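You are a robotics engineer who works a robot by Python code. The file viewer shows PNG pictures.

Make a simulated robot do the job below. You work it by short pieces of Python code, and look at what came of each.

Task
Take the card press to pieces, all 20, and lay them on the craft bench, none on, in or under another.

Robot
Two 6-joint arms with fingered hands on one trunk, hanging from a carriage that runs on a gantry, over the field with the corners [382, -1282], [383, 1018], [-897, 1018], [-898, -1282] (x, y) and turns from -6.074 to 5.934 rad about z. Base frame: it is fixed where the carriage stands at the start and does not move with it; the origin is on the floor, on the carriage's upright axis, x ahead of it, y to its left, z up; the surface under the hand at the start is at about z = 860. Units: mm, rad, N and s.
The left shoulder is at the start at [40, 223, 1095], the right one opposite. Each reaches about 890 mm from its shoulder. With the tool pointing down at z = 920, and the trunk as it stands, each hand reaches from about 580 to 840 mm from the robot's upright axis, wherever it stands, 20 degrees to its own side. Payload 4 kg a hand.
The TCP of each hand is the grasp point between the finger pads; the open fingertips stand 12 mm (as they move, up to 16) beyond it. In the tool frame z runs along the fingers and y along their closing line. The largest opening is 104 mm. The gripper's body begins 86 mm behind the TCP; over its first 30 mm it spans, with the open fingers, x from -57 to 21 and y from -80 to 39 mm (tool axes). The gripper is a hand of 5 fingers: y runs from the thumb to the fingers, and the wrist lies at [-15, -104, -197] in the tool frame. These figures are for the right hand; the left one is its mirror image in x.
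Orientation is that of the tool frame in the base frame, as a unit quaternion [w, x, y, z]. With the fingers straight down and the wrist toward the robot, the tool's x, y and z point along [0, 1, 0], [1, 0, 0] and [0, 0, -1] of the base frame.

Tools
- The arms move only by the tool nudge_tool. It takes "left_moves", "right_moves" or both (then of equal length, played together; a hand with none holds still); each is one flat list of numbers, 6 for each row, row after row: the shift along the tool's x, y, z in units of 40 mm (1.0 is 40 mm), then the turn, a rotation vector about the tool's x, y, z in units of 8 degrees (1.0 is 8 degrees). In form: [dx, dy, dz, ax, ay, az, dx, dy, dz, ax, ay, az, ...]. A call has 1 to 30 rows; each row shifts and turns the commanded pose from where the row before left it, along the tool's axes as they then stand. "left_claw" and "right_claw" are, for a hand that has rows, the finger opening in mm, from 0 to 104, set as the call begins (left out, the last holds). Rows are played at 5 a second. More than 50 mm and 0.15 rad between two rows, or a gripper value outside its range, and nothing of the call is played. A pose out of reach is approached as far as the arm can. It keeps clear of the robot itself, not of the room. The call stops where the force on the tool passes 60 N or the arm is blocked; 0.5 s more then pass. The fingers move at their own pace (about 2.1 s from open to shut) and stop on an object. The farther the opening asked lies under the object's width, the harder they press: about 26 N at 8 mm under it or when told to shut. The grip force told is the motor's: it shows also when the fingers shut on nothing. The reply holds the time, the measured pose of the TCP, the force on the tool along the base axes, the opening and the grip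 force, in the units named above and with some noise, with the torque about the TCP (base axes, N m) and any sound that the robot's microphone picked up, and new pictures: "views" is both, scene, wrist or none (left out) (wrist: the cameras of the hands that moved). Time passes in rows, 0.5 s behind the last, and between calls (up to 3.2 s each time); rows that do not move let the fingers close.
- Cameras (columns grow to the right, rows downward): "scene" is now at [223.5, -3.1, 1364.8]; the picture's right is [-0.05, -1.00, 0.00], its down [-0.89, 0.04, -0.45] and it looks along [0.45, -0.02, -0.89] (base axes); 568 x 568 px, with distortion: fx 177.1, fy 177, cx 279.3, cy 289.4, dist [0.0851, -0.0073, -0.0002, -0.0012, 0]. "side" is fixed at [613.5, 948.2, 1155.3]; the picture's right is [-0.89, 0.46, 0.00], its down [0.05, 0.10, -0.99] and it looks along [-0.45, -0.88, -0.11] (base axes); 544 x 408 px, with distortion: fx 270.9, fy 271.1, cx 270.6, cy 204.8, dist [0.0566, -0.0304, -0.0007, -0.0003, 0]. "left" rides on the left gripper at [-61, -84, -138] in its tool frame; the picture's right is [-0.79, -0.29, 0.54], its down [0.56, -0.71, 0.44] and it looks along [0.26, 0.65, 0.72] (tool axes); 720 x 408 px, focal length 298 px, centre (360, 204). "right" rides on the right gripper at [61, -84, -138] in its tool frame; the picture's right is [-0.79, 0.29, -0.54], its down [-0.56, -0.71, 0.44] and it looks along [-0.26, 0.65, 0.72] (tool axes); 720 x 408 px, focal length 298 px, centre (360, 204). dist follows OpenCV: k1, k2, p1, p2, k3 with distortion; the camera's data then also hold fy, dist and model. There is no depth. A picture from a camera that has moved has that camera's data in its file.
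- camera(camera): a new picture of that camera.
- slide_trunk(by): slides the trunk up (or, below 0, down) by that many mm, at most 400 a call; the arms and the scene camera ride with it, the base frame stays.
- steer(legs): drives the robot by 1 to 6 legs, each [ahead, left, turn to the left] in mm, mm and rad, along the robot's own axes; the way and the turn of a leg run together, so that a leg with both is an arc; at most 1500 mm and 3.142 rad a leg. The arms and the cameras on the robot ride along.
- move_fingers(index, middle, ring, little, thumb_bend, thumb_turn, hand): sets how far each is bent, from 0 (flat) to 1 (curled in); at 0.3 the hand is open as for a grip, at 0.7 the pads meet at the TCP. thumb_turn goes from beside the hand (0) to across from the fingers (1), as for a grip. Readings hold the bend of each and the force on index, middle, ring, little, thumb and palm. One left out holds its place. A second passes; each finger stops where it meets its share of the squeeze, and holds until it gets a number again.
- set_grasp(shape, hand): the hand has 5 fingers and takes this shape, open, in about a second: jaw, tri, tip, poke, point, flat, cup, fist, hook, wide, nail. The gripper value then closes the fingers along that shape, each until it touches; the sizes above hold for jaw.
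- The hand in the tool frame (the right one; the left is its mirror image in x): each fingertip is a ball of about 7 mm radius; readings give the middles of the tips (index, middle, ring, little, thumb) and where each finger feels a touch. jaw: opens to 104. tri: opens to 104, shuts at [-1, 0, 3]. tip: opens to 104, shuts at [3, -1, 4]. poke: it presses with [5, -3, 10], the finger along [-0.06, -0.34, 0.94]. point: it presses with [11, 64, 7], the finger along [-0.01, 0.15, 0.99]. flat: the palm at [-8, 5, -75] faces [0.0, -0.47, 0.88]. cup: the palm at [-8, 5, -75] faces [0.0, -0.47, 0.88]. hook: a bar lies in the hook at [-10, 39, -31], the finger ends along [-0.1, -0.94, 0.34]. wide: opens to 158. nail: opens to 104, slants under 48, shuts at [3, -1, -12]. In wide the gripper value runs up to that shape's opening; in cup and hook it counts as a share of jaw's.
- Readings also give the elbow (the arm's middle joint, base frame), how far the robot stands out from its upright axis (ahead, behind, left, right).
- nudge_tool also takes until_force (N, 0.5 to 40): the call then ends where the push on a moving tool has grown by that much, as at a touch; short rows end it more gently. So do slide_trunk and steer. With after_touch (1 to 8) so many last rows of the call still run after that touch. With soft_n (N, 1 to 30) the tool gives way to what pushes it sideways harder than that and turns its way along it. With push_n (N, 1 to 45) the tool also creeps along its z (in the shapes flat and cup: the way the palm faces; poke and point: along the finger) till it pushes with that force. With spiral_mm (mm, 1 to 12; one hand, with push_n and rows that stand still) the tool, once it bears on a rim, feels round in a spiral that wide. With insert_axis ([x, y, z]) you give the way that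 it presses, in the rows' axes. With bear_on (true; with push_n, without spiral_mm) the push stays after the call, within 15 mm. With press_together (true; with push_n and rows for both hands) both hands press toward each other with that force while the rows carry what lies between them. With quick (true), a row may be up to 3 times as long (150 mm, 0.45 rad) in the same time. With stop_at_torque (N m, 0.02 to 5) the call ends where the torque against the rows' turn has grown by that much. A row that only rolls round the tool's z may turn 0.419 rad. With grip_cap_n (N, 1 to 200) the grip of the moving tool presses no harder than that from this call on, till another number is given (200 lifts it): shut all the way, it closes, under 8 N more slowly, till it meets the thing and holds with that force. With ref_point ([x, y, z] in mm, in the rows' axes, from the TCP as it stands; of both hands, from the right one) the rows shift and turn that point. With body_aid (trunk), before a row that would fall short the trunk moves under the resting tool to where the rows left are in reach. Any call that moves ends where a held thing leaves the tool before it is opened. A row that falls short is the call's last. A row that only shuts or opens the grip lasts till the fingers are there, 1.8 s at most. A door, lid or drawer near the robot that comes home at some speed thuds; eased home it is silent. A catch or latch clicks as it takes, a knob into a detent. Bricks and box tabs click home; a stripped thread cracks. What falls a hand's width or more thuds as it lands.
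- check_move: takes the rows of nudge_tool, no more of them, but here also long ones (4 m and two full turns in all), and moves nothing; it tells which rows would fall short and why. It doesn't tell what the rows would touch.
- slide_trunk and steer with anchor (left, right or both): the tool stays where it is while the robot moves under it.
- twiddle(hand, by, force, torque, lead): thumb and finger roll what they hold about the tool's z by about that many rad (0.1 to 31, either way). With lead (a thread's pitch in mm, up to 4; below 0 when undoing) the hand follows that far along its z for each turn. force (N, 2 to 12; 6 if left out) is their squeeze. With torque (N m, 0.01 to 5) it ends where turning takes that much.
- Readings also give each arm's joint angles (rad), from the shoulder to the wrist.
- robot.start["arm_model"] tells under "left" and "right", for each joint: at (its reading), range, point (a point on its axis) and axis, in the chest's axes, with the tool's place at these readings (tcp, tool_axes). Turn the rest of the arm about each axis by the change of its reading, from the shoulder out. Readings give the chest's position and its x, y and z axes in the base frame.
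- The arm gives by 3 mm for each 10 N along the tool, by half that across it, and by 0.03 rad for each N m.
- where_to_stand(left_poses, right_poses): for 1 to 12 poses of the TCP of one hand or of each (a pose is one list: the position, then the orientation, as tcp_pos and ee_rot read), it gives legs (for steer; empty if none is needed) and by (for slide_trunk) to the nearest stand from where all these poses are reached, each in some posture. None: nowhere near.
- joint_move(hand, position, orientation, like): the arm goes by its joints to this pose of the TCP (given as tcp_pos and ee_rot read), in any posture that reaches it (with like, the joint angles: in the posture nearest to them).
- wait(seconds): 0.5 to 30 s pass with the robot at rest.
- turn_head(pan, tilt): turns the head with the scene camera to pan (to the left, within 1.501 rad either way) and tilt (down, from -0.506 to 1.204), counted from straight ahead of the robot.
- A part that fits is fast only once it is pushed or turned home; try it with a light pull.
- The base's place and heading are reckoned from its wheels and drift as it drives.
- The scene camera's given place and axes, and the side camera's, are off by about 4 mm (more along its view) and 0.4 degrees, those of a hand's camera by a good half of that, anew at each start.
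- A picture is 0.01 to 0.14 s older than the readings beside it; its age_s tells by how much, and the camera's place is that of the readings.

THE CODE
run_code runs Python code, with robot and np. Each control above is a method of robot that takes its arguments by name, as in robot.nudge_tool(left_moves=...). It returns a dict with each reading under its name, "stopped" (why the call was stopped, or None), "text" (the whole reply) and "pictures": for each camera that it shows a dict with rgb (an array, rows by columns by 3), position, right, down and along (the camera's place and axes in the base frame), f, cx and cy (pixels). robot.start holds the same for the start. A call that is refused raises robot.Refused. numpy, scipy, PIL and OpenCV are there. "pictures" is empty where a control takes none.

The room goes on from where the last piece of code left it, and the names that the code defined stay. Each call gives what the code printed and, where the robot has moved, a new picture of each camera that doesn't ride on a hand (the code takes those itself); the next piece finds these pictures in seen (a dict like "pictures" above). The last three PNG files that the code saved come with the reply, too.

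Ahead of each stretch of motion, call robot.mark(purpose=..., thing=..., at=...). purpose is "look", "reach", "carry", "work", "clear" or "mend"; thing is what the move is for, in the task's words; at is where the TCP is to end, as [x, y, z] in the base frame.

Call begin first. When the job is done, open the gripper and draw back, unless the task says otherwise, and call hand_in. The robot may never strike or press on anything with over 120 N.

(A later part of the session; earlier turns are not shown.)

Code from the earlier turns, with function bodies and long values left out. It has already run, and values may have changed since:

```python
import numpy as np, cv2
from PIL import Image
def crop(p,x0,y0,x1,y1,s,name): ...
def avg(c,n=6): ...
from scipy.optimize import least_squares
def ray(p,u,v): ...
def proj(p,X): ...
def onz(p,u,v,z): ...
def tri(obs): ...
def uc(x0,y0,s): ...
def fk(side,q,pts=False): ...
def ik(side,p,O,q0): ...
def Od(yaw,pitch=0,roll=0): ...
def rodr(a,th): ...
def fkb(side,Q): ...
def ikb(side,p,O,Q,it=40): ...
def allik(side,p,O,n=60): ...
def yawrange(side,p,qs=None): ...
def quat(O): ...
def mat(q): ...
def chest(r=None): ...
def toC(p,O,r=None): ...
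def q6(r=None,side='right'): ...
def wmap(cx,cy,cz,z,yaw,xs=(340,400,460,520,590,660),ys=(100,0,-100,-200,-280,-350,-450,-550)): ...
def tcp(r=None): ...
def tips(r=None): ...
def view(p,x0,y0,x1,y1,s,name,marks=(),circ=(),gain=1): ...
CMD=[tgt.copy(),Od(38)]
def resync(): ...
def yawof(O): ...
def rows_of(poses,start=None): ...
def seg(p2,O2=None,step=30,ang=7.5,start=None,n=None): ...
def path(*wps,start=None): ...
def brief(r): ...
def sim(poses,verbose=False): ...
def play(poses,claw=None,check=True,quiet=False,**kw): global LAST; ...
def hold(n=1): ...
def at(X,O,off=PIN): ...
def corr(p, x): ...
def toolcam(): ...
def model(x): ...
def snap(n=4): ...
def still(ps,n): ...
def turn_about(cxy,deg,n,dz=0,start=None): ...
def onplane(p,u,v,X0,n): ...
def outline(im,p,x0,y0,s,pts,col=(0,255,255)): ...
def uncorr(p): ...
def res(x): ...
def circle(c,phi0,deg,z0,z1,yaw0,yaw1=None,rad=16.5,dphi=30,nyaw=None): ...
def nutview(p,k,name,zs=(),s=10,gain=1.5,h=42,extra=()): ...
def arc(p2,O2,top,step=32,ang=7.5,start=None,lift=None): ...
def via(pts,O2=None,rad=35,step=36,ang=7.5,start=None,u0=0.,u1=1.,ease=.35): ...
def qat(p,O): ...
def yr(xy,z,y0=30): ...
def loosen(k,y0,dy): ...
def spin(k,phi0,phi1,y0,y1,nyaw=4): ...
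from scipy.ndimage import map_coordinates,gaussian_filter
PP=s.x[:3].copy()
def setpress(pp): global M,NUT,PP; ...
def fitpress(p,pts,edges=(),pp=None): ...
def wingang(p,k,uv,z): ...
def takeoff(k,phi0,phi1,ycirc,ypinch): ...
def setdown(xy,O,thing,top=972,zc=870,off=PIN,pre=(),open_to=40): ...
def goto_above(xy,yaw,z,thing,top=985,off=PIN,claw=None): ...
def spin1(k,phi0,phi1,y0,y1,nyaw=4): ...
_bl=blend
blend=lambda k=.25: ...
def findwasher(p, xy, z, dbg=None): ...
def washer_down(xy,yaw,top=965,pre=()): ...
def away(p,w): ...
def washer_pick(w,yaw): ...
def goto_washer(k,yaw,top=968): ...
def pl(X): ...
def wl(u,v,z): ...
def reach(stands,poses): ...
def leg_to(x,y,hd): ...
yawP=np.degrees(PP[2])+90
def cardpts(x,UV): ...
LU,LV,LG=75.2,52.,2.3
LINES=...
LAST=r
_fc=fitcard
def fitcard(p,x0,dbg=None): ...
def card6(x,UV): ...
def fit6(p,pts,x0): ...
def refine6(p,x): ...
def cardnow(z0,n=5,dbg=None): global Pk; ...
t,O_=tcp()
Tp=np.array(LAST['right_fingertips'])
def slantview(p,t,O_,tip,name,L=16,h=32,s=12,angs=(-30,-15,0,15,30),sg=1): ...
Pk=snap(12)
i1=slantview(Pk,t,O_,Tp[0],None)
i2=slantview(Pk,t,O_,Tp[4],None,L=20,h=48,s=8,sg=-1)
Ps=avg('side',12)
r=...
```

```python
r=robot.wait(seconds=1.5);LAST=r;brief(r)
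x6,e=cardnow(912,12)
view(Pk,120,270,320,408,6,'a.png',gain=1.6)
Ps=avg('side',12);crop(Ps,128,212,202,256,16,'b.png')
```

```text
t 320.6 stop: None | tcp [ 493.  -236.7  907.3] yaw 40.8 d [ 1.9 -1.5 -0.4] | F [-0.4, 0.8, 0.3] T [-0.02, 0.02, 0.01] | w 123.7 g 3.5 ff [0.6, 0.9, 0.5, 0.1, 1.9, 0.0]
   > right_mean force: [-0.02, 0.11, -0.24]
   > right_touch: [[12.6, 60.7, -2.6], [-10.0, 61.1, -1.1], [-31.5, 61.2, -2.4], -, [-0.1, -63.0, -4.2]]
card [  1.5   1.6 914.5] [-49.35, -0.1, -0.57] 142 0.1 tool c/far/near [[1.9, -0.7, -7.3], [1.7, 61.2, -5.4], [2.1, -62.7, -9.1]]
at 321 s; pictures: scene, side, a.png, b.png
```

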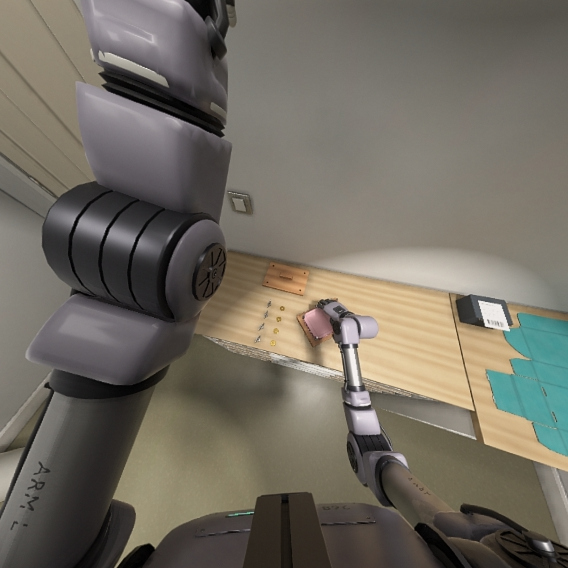

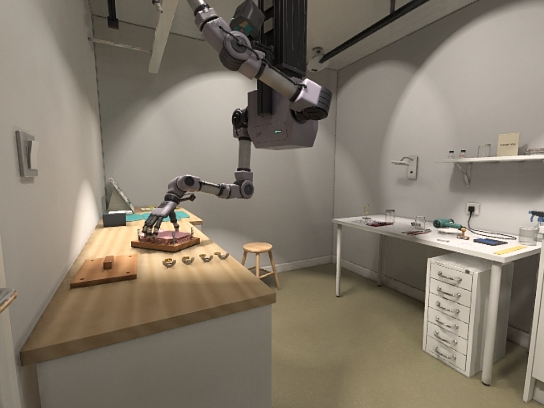

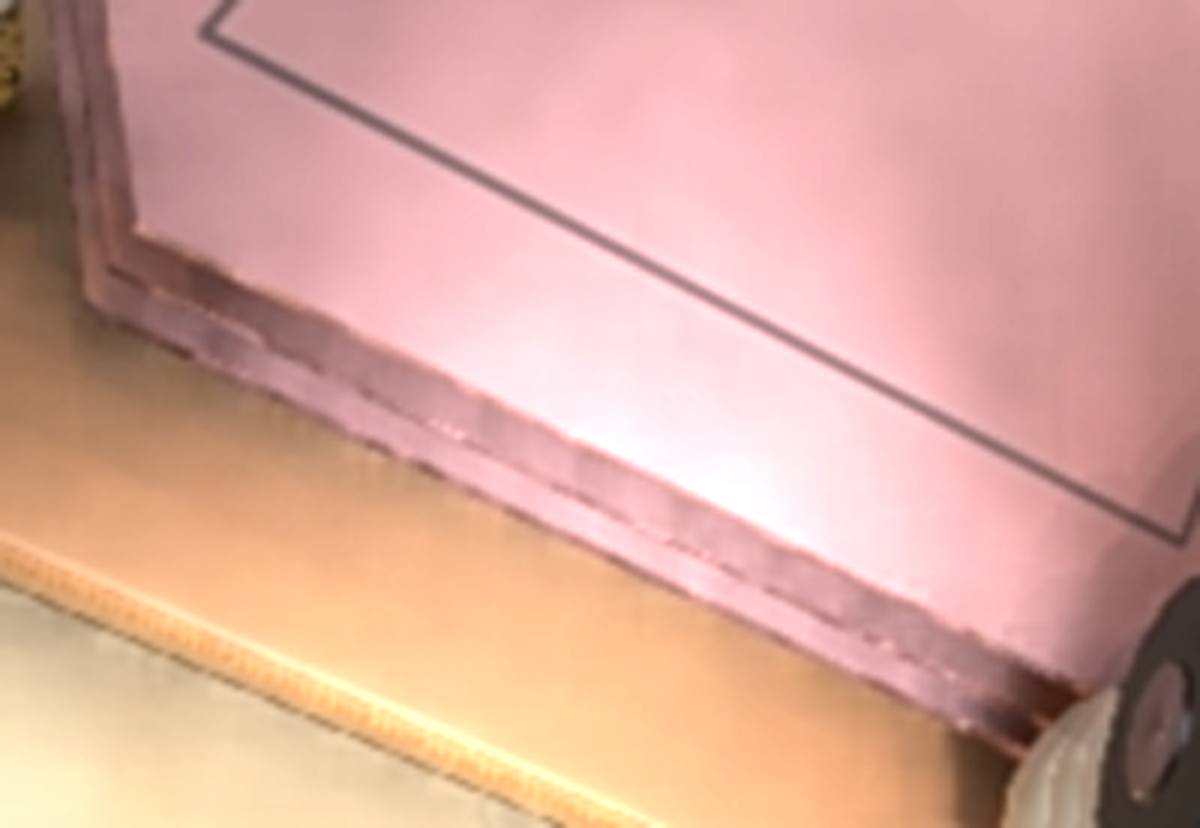

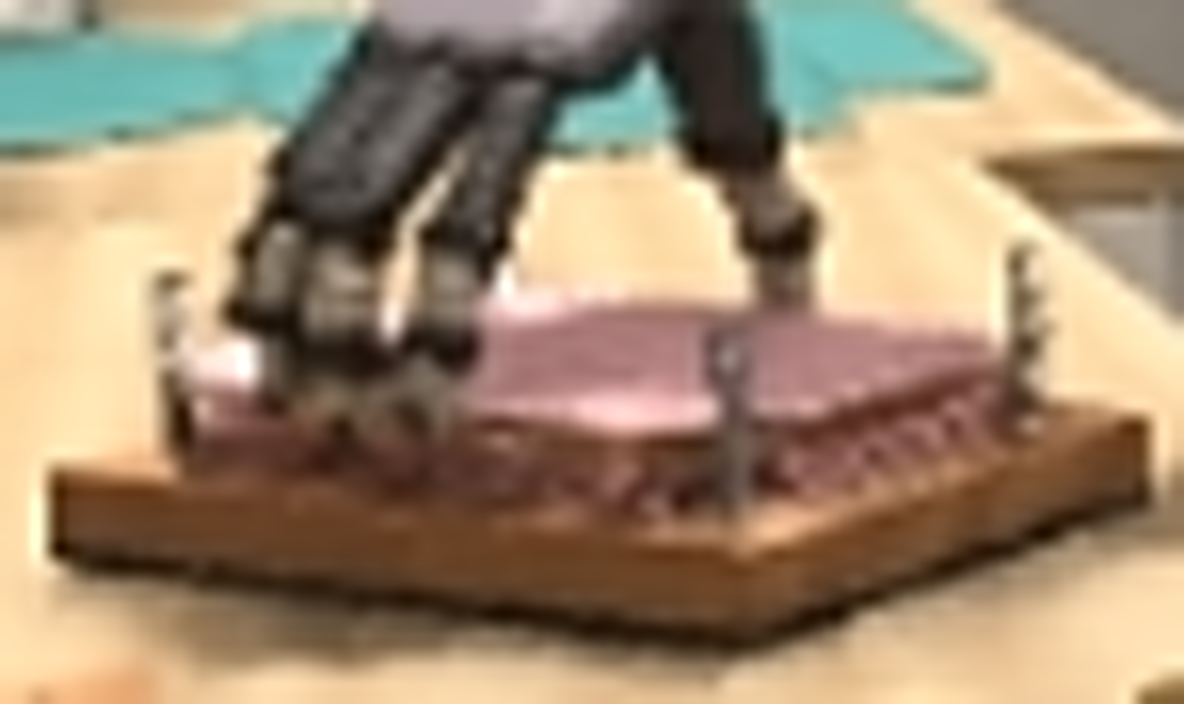

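```python
resync();CMD[1]=Od(yawP,-1.0)
def card_up(x6,ztop=952):
    u,v,_=pl(x6[:3]);d=wl(-u,-v,0)-wl(0,0,0);p0=CMD[0].copy()
    return play(path((p0+d+[0,0,6],None,4),([*(p0+d)[:2],ztop],None,8)))
r=card_up(x6)
x6,e=cardnow(957,4) if not r['stopped'] else (None,None)
Image.fromarray(cv2.resize(Pk['rgb'],None,fx=2,fy=2,interpolation=cv2.INTER_CUBIC)).save('a.png')
Ps=avg('side',8);crop(Ps,118,195,212,260,12,'b.png')
```

```text
t 322.5 stop: None | tcp [ 490.3 -236.   952. ] yaw 40.8 d [-0.5  0.6  0. ] | F [0.9, -0.4, 0.6] T [-0.02, -0.01, 0.0] | w 121.2 g 3.0 ff [1.5, 1.0, 0.5, 0.0, 2.8, 0.0]
   > right_touch: [[12.2, 61.0, -3.6], [-10.3, 61.8, -1.0], [-31.6, 61.0, -1.6], -, [-0.2, -62.3, -3.5]]
   > right joints allow a turn about the tool's z of: [0.349, -1.396]
card [ -0.2  -1.1 959.8] [-49.34, 0.08, -0.78] 138 0.1 tool c/far/near [[1.3, -1.8, -7.9], [1.1, 60.2, -5.8], [1.4, -63.8, -9.9]]
at 323 s; pictures: scene, side, a.png, b.png
```

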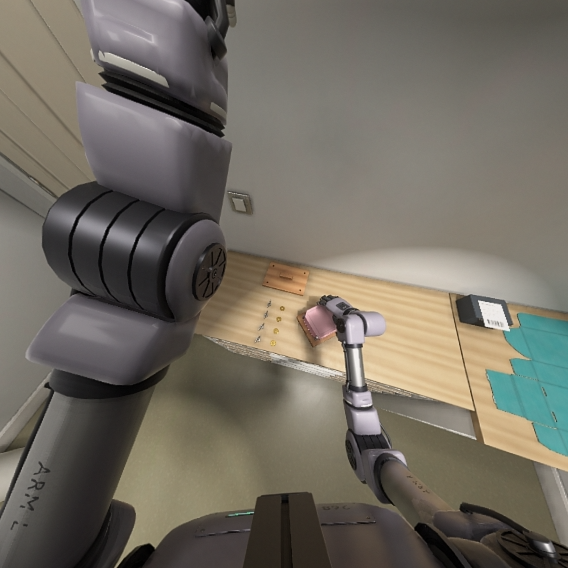

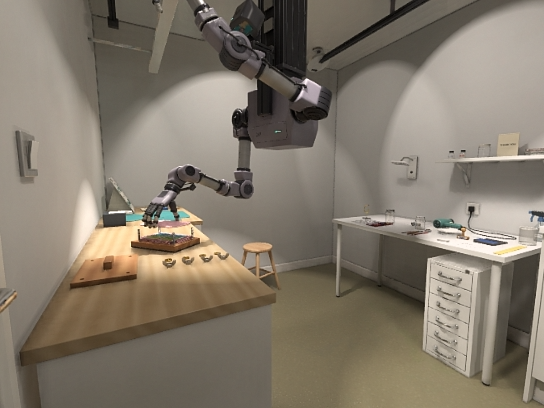

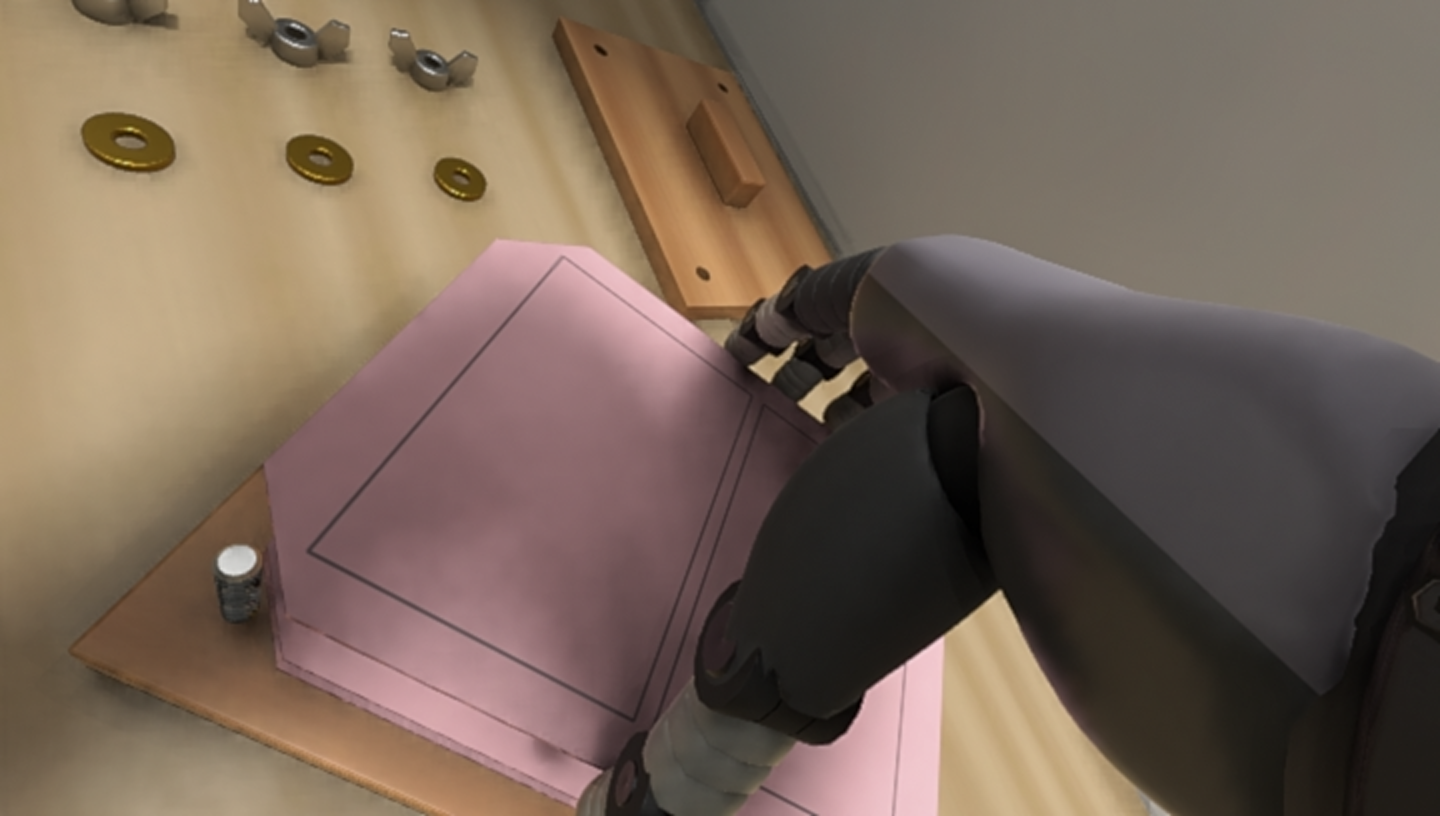

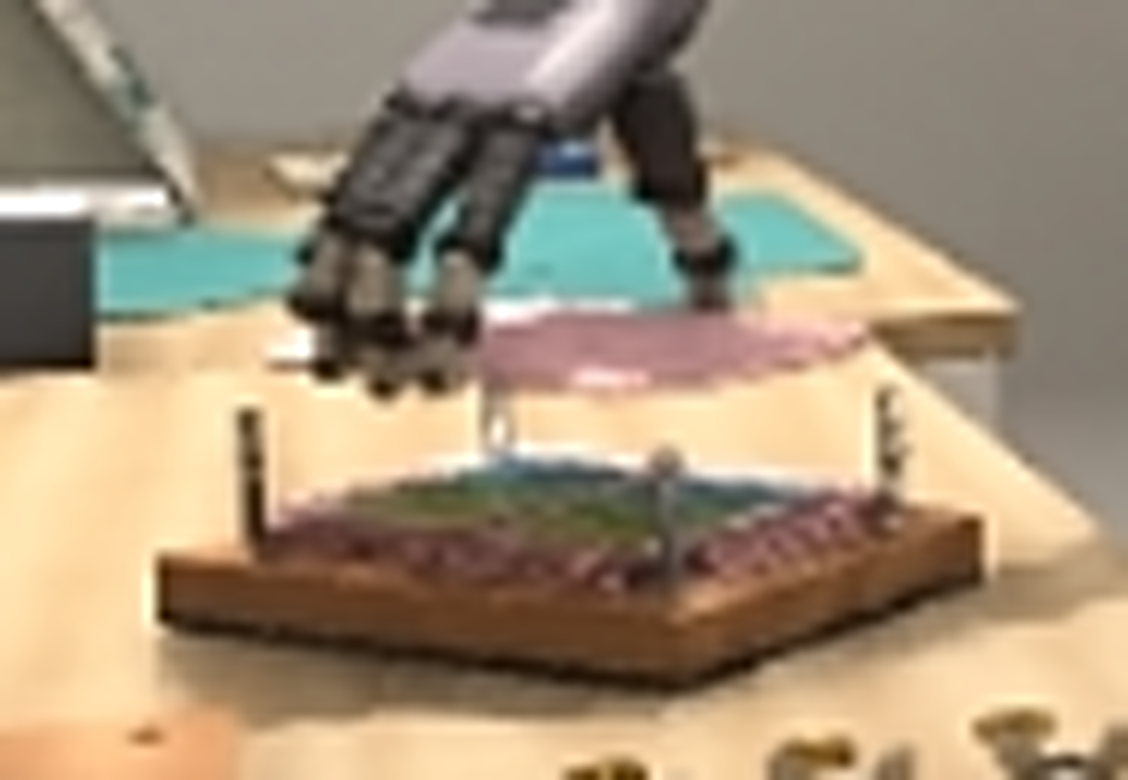

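```python
def sheet_down(xy,yaw=0,pre=()):
    O=Od(yaw,-1.0);robot.mark(purpose='carry',thing='pink sheet',at=[*xy,866])
    ps=via([*pre,[*xy,935],[*xy,876]],O,rad=55,step=22,ang=5,u0=.05,u1=.85,ease=.6)
    print(sim(ps),len(ps))
    r=play(ps);blend()
    if r['stopped']: return r
    r=play(path(([*xy,869],O,3.5),([*xy,858],O,1.1)),until_force=2.2)
    print('down at',tips()[[0,1,4],2])
    return r
r=sheet_down((535,-600),pre=[[505,-400,955]])
Pk=snap(4);Image.fromarray(cv2.resize(Pk['rgb'],None,fx=2,fy=2,interpolation=cv2.INTER_CUBIC)).save('a.png')
Pc=avg('scene',12);crop(Pc,280,290,360,360,12,'c.png')
Ps=avg('side',12);crop(Ps,125,218,205,258,16,'b.png')
```

```text
(np.float64(0.40460528131855544), np.float64(58.55132408702635), np.float64(4.2693966195431076e-13)) 24
t 327.8 stop: None | tcp [ 534.7 -600.8  875. ] yaw 0.2 d [-0.3 -0.8 -1. ] | F [0.3, -0.8, -0.7] T [0.0, 0.03, -0.01] | w 120.0 g 0.9 ff [1.1, 1.0, 0.1, 0.1, 2.1, 0.0]
   > right_touch: [[11.8, 61.5, 0.7], [-9.8, 59.9, 0.2], -, -, [-0.2, -63.6, -2.5]]
   > right joints allow a turn about the tool's z of: [2.618, -1.396]
t 329.6 stop: stopped in row 6 (right hand): the force on the tool changed by as much as was asked; the commanded pose now lies on the row's line, as far along as the tool got | tcp [ 534.4 -599.   865.3] yaw 0.2 d [-0.6  1.   7.3] | F [-0.6, 0.4, 0.7] T [-0.02, -0.1, 0.0] | w 119.8 g 0.2 ff [1.2, 1.8, 0.0, 0.0, 2.0, 0.0]
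   > right_touch: [[12.4, 61.4, 2.0], [-10.9, 66.1, 4.2], -, -, [0.2, -62.5, -3.1]]
   > right joints allow a turn about the tool's z of: [2.618, -1.396]
   > stopped in row 6 (right hand): the force on the tool changed by as much as was asked; the commanded pose now lies on the row's line, as far along as the tool got
down at [867.3 866.6 868.4]
at 330 s; pictures: scene, side, a.png, c.png, b.png
```

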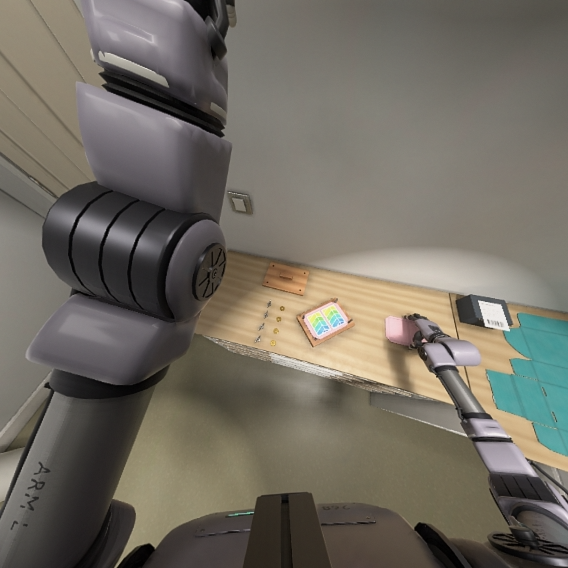

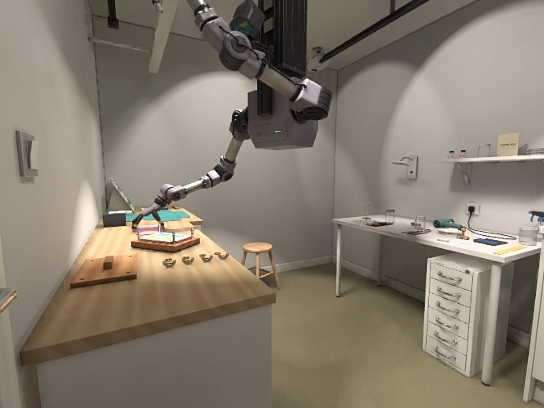

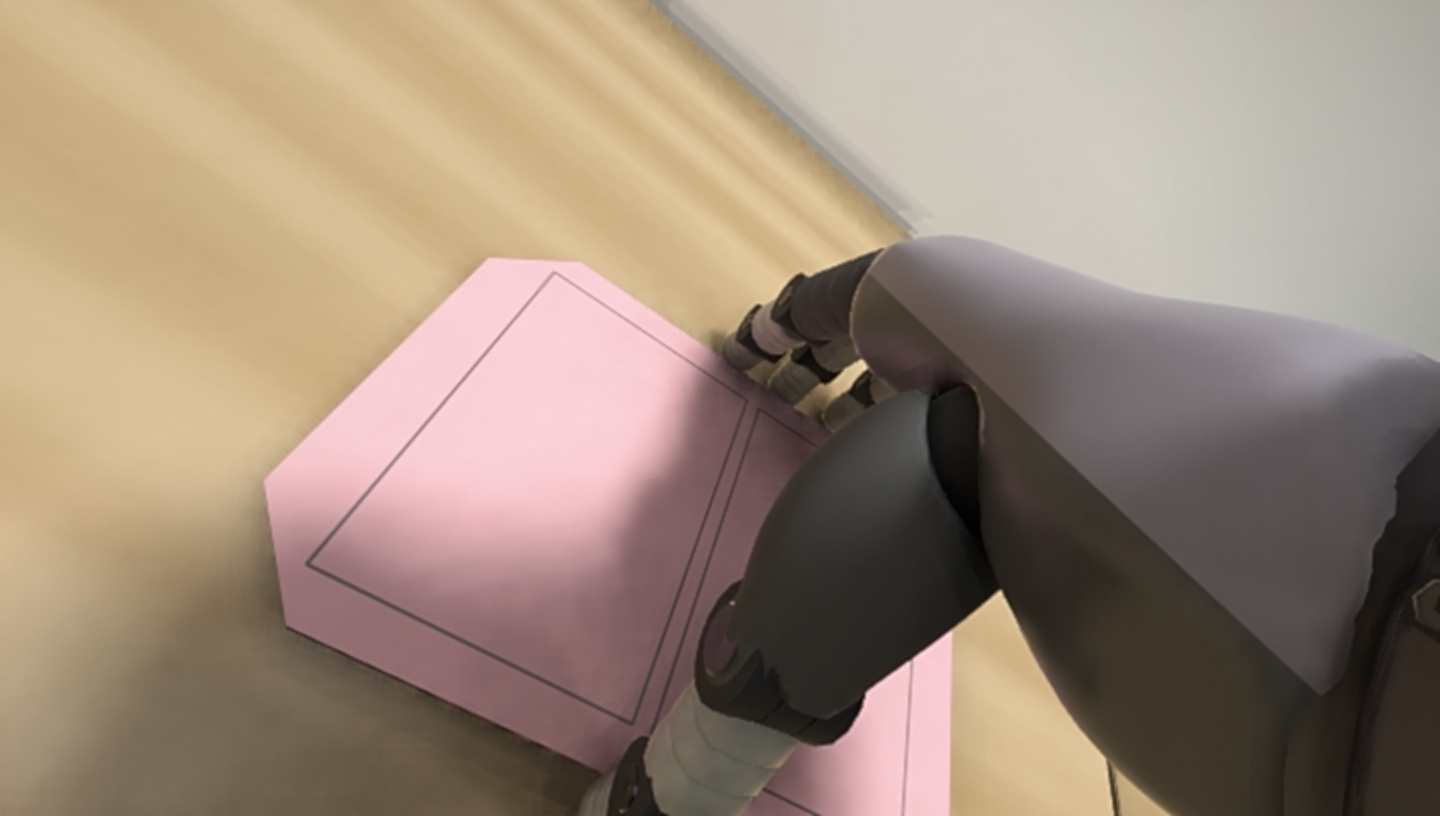

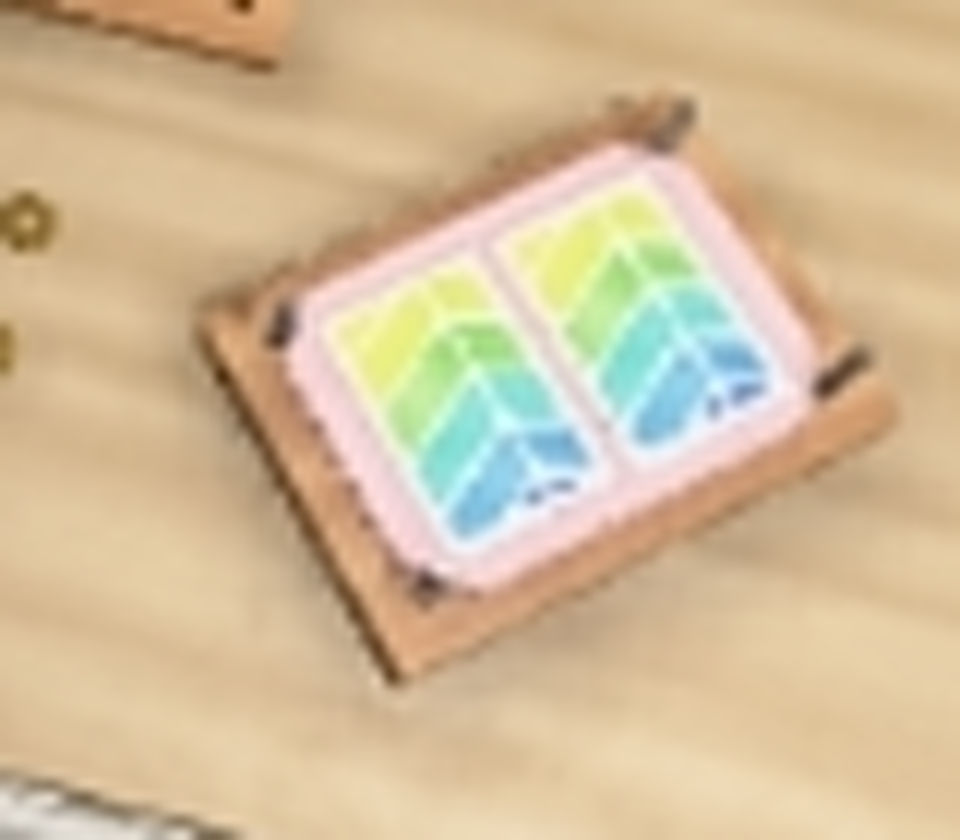

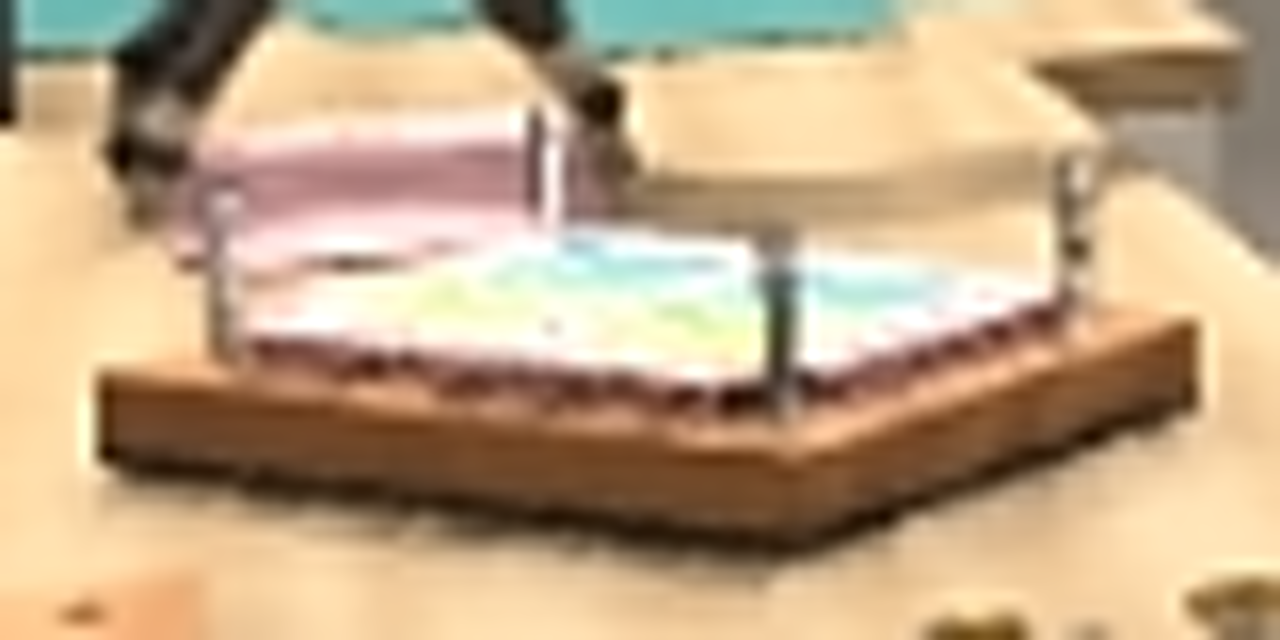

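```python
robot.mark(purpose='clear',thing='pink sheet',at=[535,-600,910])
r=play(hold(1)+path((CMD[0]+[0,0,2],None,2)),claw=138)
Pd=snap(3);view(Pd,80,90,480,408,2,'b.png')
robot.mark(purpose='reach',thing='second sheet with its cards',at=[*PP[:2],900])
O=Od(yawP,-1.0)
ps=via([[*CMD[0][:2],960],wl(25,-25,962),wl(0,0,930)],O,rad=70,u0=.1,u1=.8)
r=play(ps);_bl(.5)
print(r['right_fingertips'])
Pk=snap(12);view(Pk,60,90,500,408,3,'a.png',gain=1.1);
```

```text
t 331.3 stop: None | tcp [ 533.2 -600.3  867.5] yaw 0.1 d [-1.2 -1.3  0.2] | F [-0.4, 0.2, -0.2] T [0.0, 0.03, 0.03] | w 138.1 g 0.0 ff [0.1, 0.1, 0.0, 0.1, 0.1, 0.0]
   > right joints allow a turn about the tool's z of: [2.618, -1.396]
t 334.6 stop: None | tcp [ 489.7 -235.   930.5] yaw 40.5 d [0.8 0.7 0.5] | F [-0.7, 0.2, 1.4] T [0.02, -0.01, 0.0] | w 138.2 g 0.0 ff [0.0, 0.0, 0.0, 0.1, 0.1, 0.0]
   > right joints allow a turn about the tool's z of: [0.349, -1.571]
[[13.0, 74.8, -8.1], [-10.3, 76.9, -7.2], [-32.4, 75.5, -11.8], [-57.7, 69.9, -29.8], [0.5, -77.3, -7.8]]
at 335 s; pictures: scene, side, b.png, a.png
```

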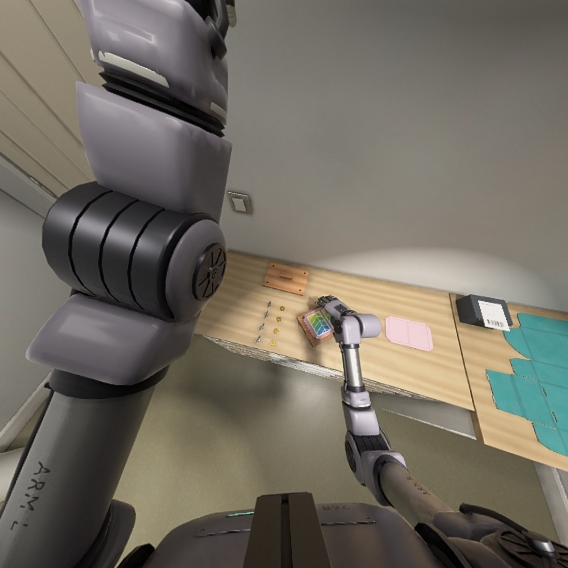

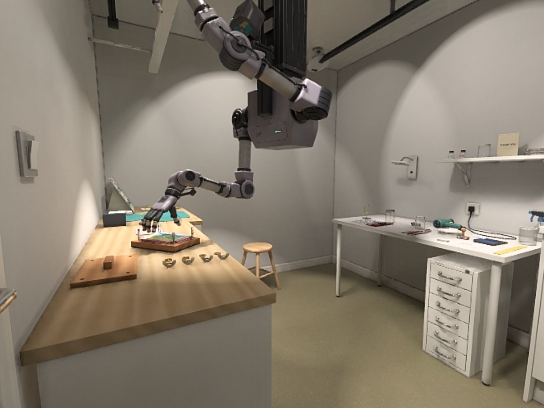

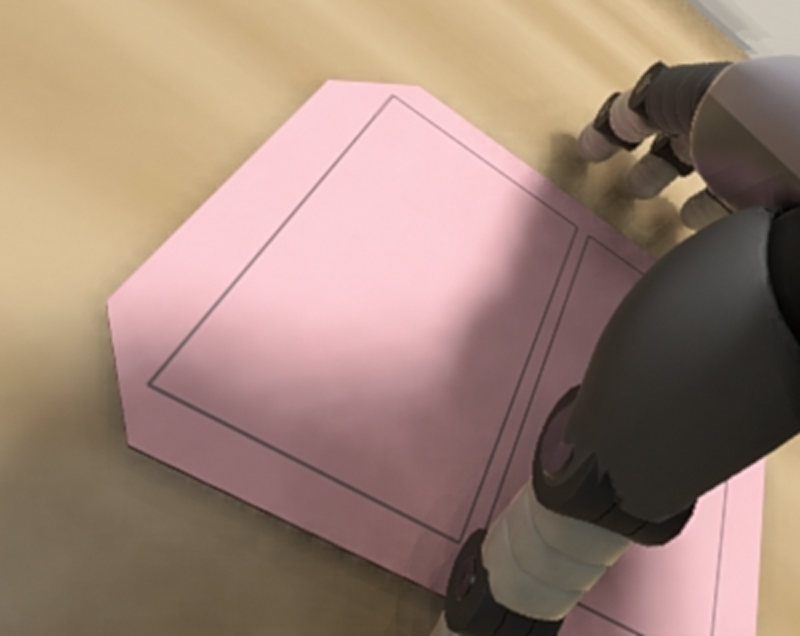

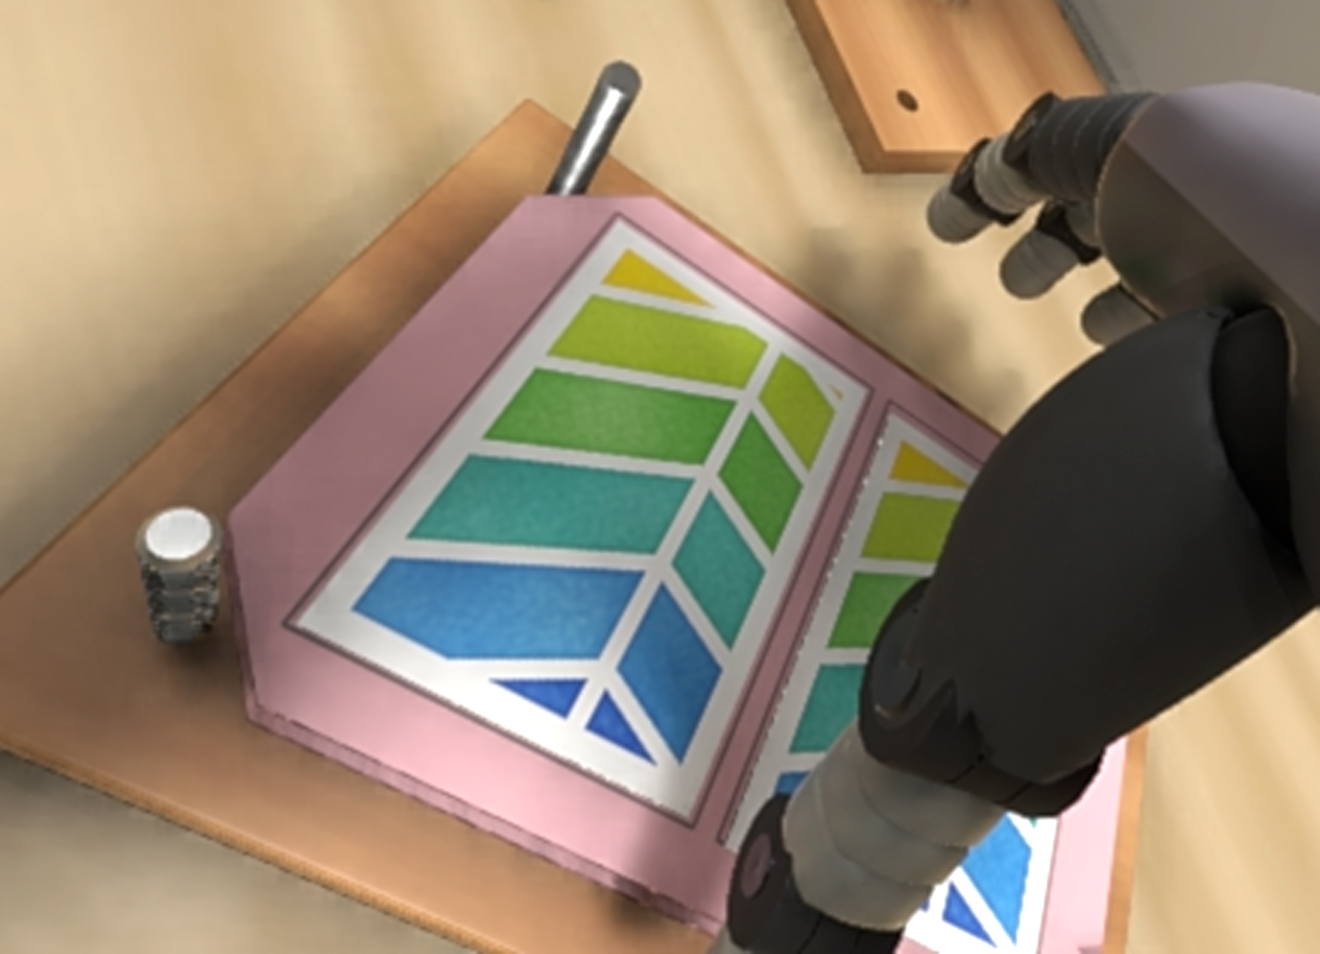

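```python
V4=uc(60,90,3)
pts=[((-LU,LV),V4(619,213)),((-LU,-LV),V4(287,625)),((-LG,-LV),V4(696,827)),((-LG,LV),V4(874,390)),((LG,LV),V4(890,402)),((LG,-LV),V4(720,842))]
Q=np.array([a for a,b in pts]);Wp=np.array([b for a,b in pts])
z=least_squares(lambda x:(proj(Pk,cardpts(x,Q))-Wp).ravel(),[*PP[:2],902,PP[2]]);print('sheet2',pl(z.x[:3]),np.degrees(z.x[3]),z.fun)
print('bolts',pl(onz(Pk,*V4(622,77),936)),pl(onz(Pk,*V4(178,533),936)))
print('base corner',[pl(onz(Pk,*V4(529,98),zz)) for zz in (888,890)])
xs=_fc(Pd,[534,-600,865,-np.pi/2]) 
if xs is None:
    best=None
    import io,contextlib
    xs=fitcard(Pd,[533,-600,865,-np.pi/2])
print(refine6(Pd,np.r_[xs,0,0]))
view(Pk,270,290,350,385,12,'a.png',gain=1.3);view(Pk,130,270,250,390,9,'b.png',gain=1.4);view(Pd,130,290,250,390,9,'c.png',gain=1.4);
```

```text
sheet2 [  1.7   1.1 902.1] -49.50160684772203 [ 0.9  0.1  0.4  0.9 -0.4  0.7  0.4 -0.5 -0.1 -1.2 -1.  -0.6]
bolts [-86.7  54.5 936. ] [-87.5 -53.4 936. ]
base corner [array([-108.4,   78.8,  888. ]), array([-107.9,   77. ,  890. ])]
card [532.88, -599.71, 867.4] -89.9 n 146 res 0.31
(array([ 532.6, -599.7,  867.6,   -1.6,    0. ,   -0. ]), 147, np.float64(0.1015070869837682))
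at 335 s; pictures: a.png, b.png, c.png
```

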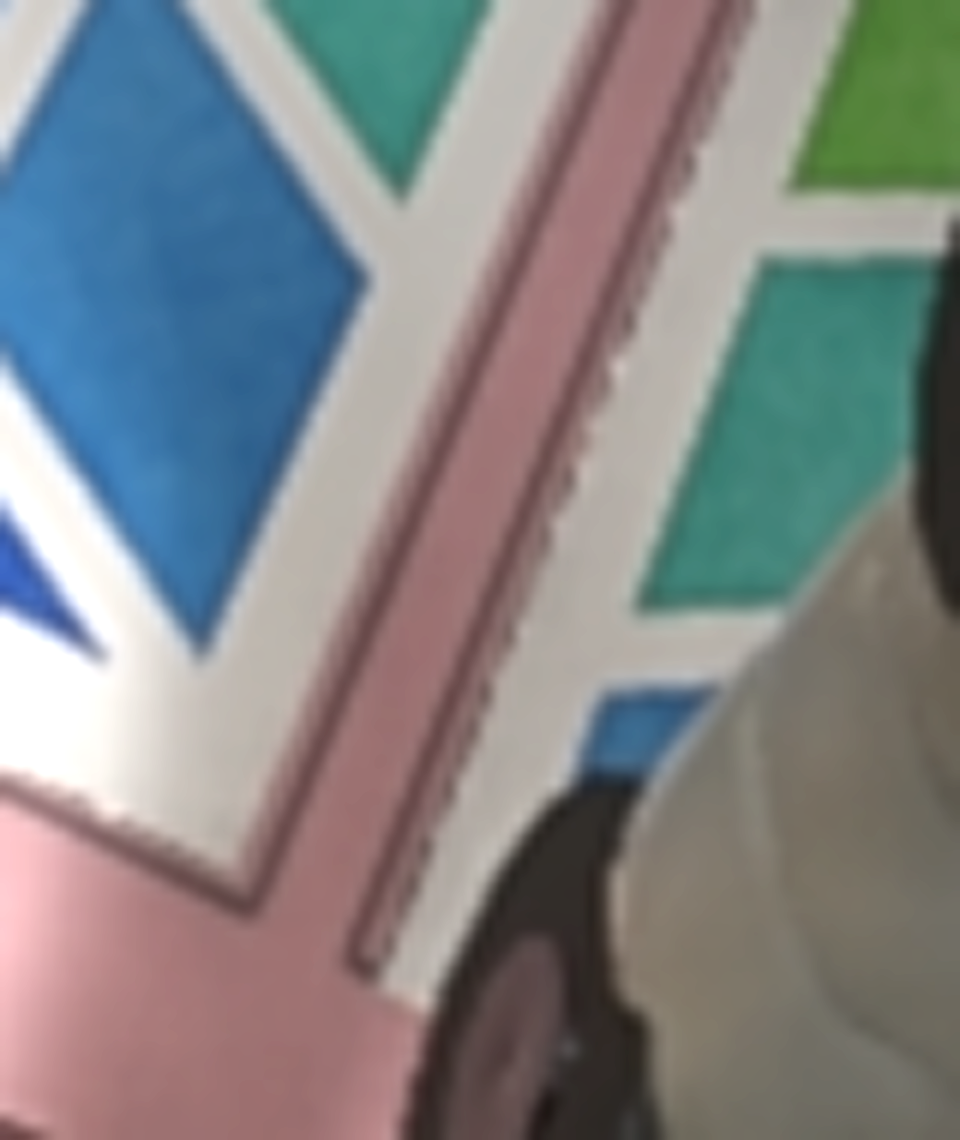

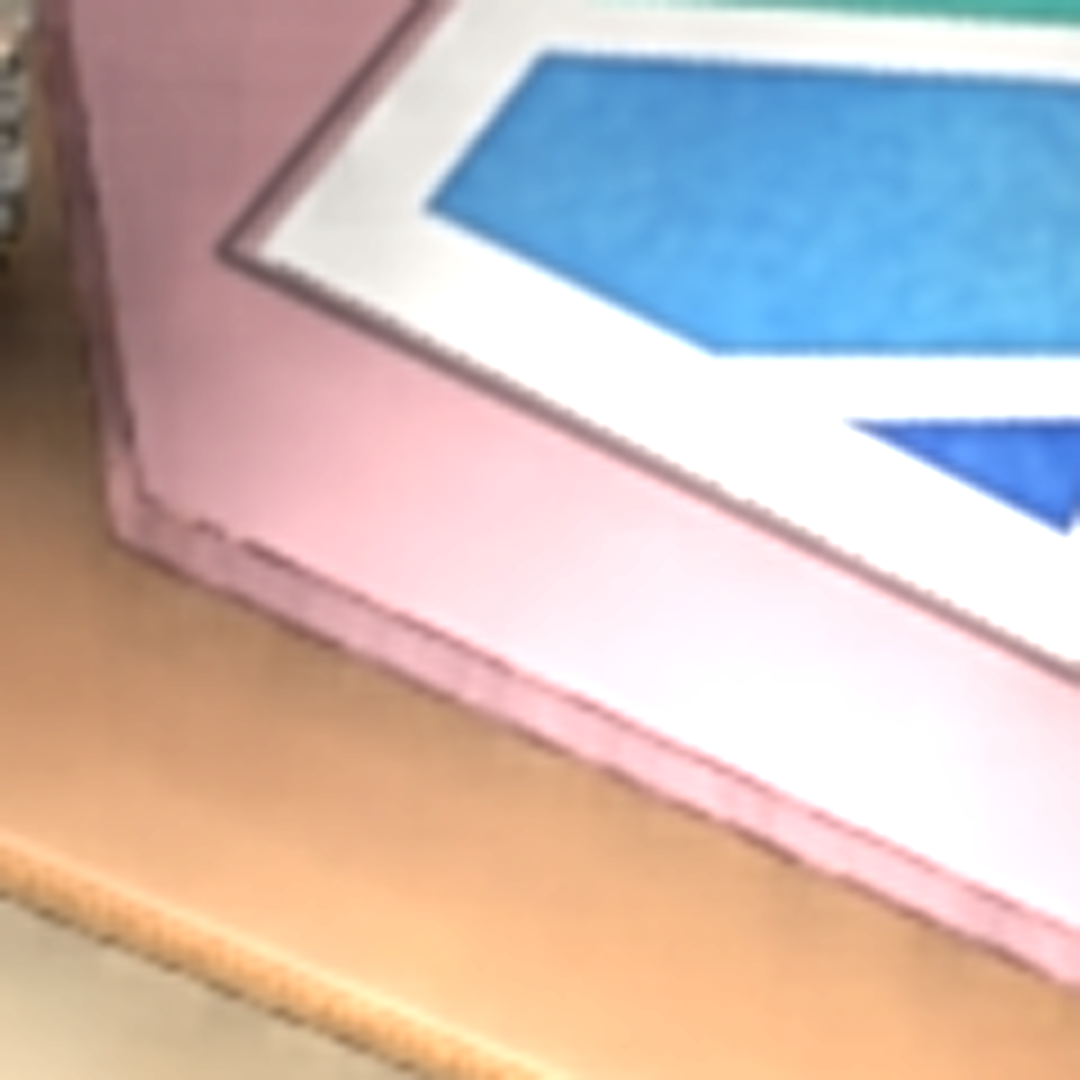

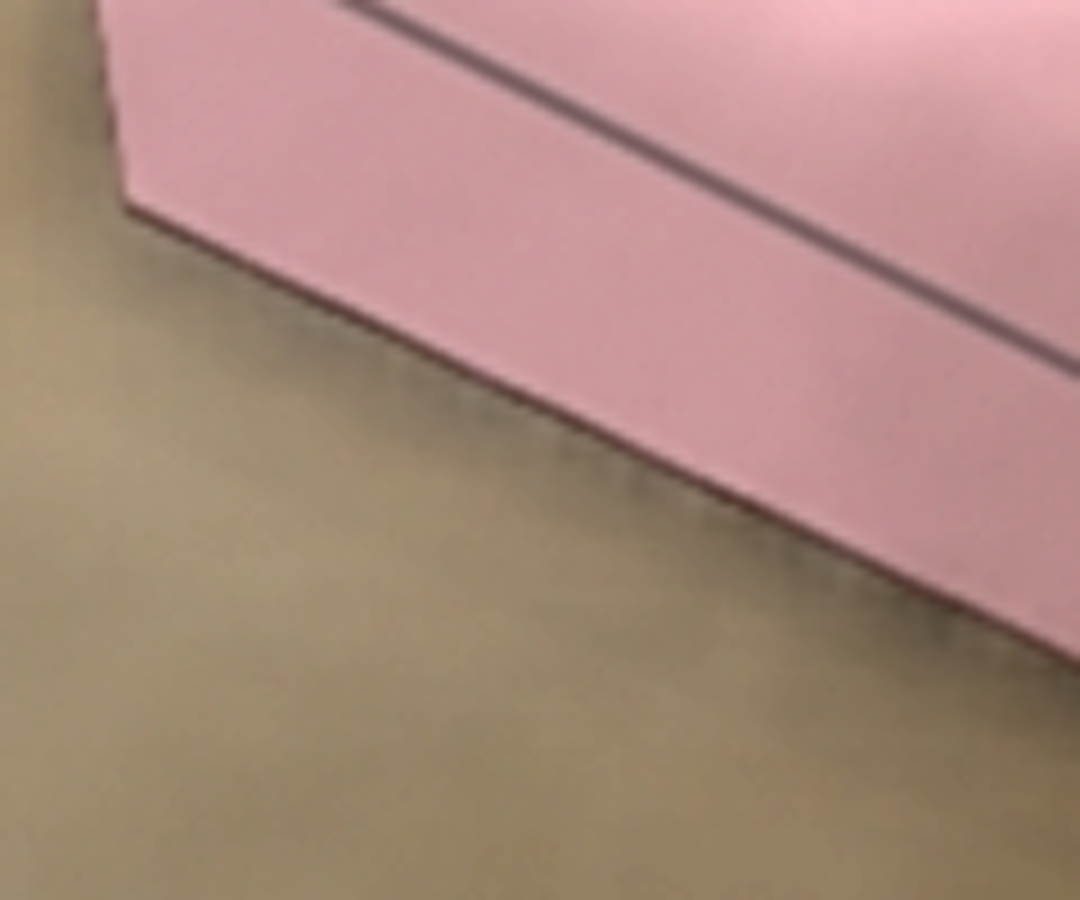

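```python
def masks(p):
    rgb=p['rgb'].astype(float)
    pink=(rgb[...,0]>rgb[...,1]*1.1)&(rgb[...,2]>rgb[...,1]*.93)&(rgb[...,0]>60)
    return rgb,pink
def sheetfit(p,x0,six=True,rng_=5):
    rgb,pink=masks(p);g0=np.log(rgb.sum(2)+10);g=gaussian_filter(g0,.6)
    rid=np.clip(gaussian_filter(g0,2.2)-gaussian_filter(g0,.9),0,.06)*cv2.erode(cv2.morphologyEx(pink.astype(np.uint8),cv2.MORPH_CLOSE,np.ones((3,3),np.uint8)),np.ones((2,2),np.uint8))
    rid=gaussian_filter(rid,.9)
    UV=np.concatenate([np.linspace(a,b,14) for a,b in LINES]);best=(-1,None)
    for dx in np.arange(-rng_,rng_+.1,1):
        for dy in np.arange(-rng_,rng_+.1,1):
            for dz in (-3,-1.5,0,1.5,3):
                for dt in (-.02,-.01,0,.01,.02):
                    x=np.array(x0,float)+[dx,dy,dz,dt];uv=proj(p,cardpts(x,UV)).round().astype(int)
                    ok=(uv[:,0]>=0)&(uv[:,0]<720)&(uv[:,1]>=0)&(uv[:,1]<408);sc=rid[uv[ok,1],uv[ok,0]].sum()
                    if sc>best[0]: best=(sc,x)
    x=np.r_[best[1],0,0]
    for it,sr in enumerate((3,2,1.3,1.2)):
        ob=[]
        for a,b in LINES:
            UV=np.linspace(a,b,29)[2:-2];uv=proj(p,card6(x,UV));d=uv[-1]-uv[0];d/=np.linalg.norm(d);n=np.array([-d[1],d[0]])
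            for q,w in zip(UV,uv):
                if not(7<w[0]<712 and 7<w[1]<400): continue
                ss=np.arange(-sr,sr+.01,.1);pp=w+ss[:,None]*n
                f=lambda o:map_coordinates(g,[pp[:,1]+o*n[1],pp[:,0]+o*n[0]],order=3,prefilter=False)
                v=np.minimum(f(1.6),f(-1.6))-f(0);i=v.argmax();i=np.argmin(np.where(np.abs(ss-ss[i])<.5,f(0),99))
                e1=(pp[i]+2.5*n).round().astype(int);e2=(pp[i]-2.5*n).round().astype(int)
                if v[i]>.025 and 0<i<len(ss)-1 and (pink[e1[1],e1[0]] or pink[e2[1],e2[0]]): ob.append((q,pp[i],n))
        if len(ob)<25: return None,0,9
        Q=np.array([o[0] for o in ob]);W_=np.array([o[1] for o in ob]);Nn=np.array([o[2] for o in ob])
        x=least_squares(lambda x:np.r_[((proj(p,card6(x,Q))-W_)*Nn).sum(1),x[4:]*(0 if it else 300)],x,x_scale=[1,1,1,.01,.01,.01],loss='soft_l1',f_scale=.3).x
    return x,len(ob),np.median(np.abs(((proj(p,card6(x,Q))-W_)*Nn).sum(1)))
def cardnow(z0,n=5,xy=None,th=None):
    global Pk
    Pk=snap(n);x6,nn,rs_=sheetfit(Pk,[*(PP[:2] if xy is None else xy),z0,PP[2] if th is None else th])
    if x6 is None: print('no fit');return None,None
    t,O_=tcp();e=(card6(x6,[(0,0),(0,62),(0,-62)])-t)@O_
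    print('sheet',pl(x6[:3]) if xy is None else x6[:3],np.degrees(x6[3:]).round(2).tolist(),nn,round(rs_,2),'tool c/far/near',e.round(1).tolist())
    return x6,e
x6,e=cardnow(902)
O=Od(yawP,-1.0)
r=play(still(path((wl(.5,1.0,902),O,10),(wl(.5,1.0,894.3),O,4)),1))
x6,e=cardnow(902)
print(sim(via([[380,-520,950],[380,-520,866]],Od(0,-1))))
```

```text
sheet [  0.9   0.7 903.3] [-49.63, -0.1, -1.25] 141 0.11 tool c/far/near [[-0.8, -0.7, 27.1], [-0.9, 61.2, 29.3], [-0.7, -62.7, 25.0]]
t 336.0 stop: None | tcp [ 490.5 -234.9  894.2] yaw 40.5 d [ 0.5  0.6 -0.1] | F [0.0, 0.1, 0.0] T [-0.01, -0.02, -0.02] | w 138.2 g 0.1 ff [0.0, 0.0, 0.1, 0.1, 0.0, 0.0]
   > right joints allow a turn about the tool's z of: [0.524, -1.745]
sheet [  1.8   0.5 901.7] [-49.75, -0.4, -0.87] 129 0.17 tool c/far/near [[-1.4, -1.1, -7.5], [-1.7, 60.9, -5.8], [-1.2, -63.1, -9.2]]
(np.float64(0.13213439290522055), np.float64(12.78470072914487), np.float64(1.0748803710257135e-07))
at 336 s; pictures: scene, side
```

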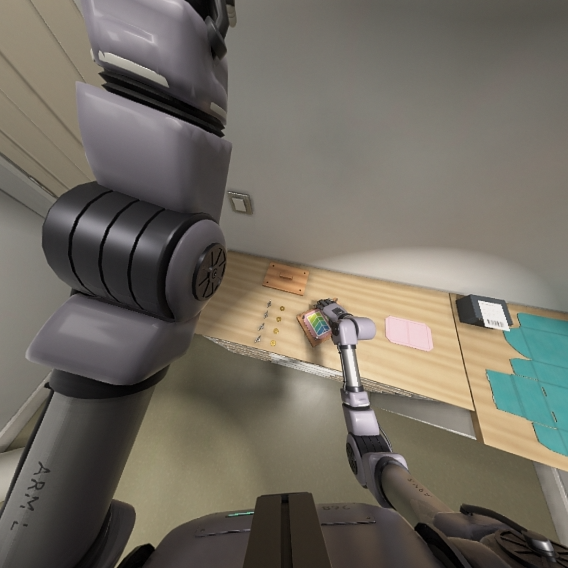

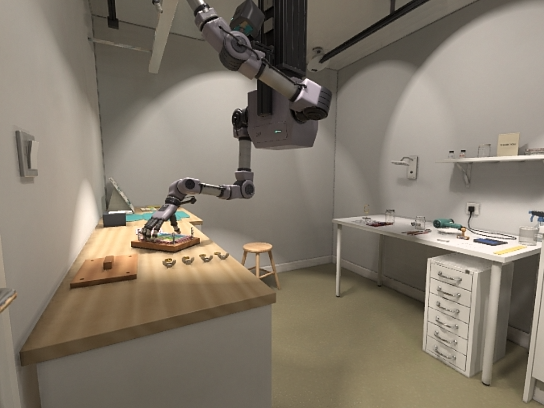

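```python
import inspect,time
from PIL import Image
p=robot.camera(camera='right')['pictures']['right']; Image.fromarray(p['rgb']).resize((1440,816),Image.LANCZOS).save('r.png')
p=robot.camera(camera='scene')['pictures']['scene']; Image.fromarray(p['rgb']).resize((1136,1136),Image.LANCZOS).save('s.png')
p=robot.camera(camera='side')['pictures']['side']; Image.fromarray(p['rgb']).resize((1088,816),Image.LANCZOS).save('d.png')
```

```text
at 336 s; pictures: r.png, s.png, d.png
```

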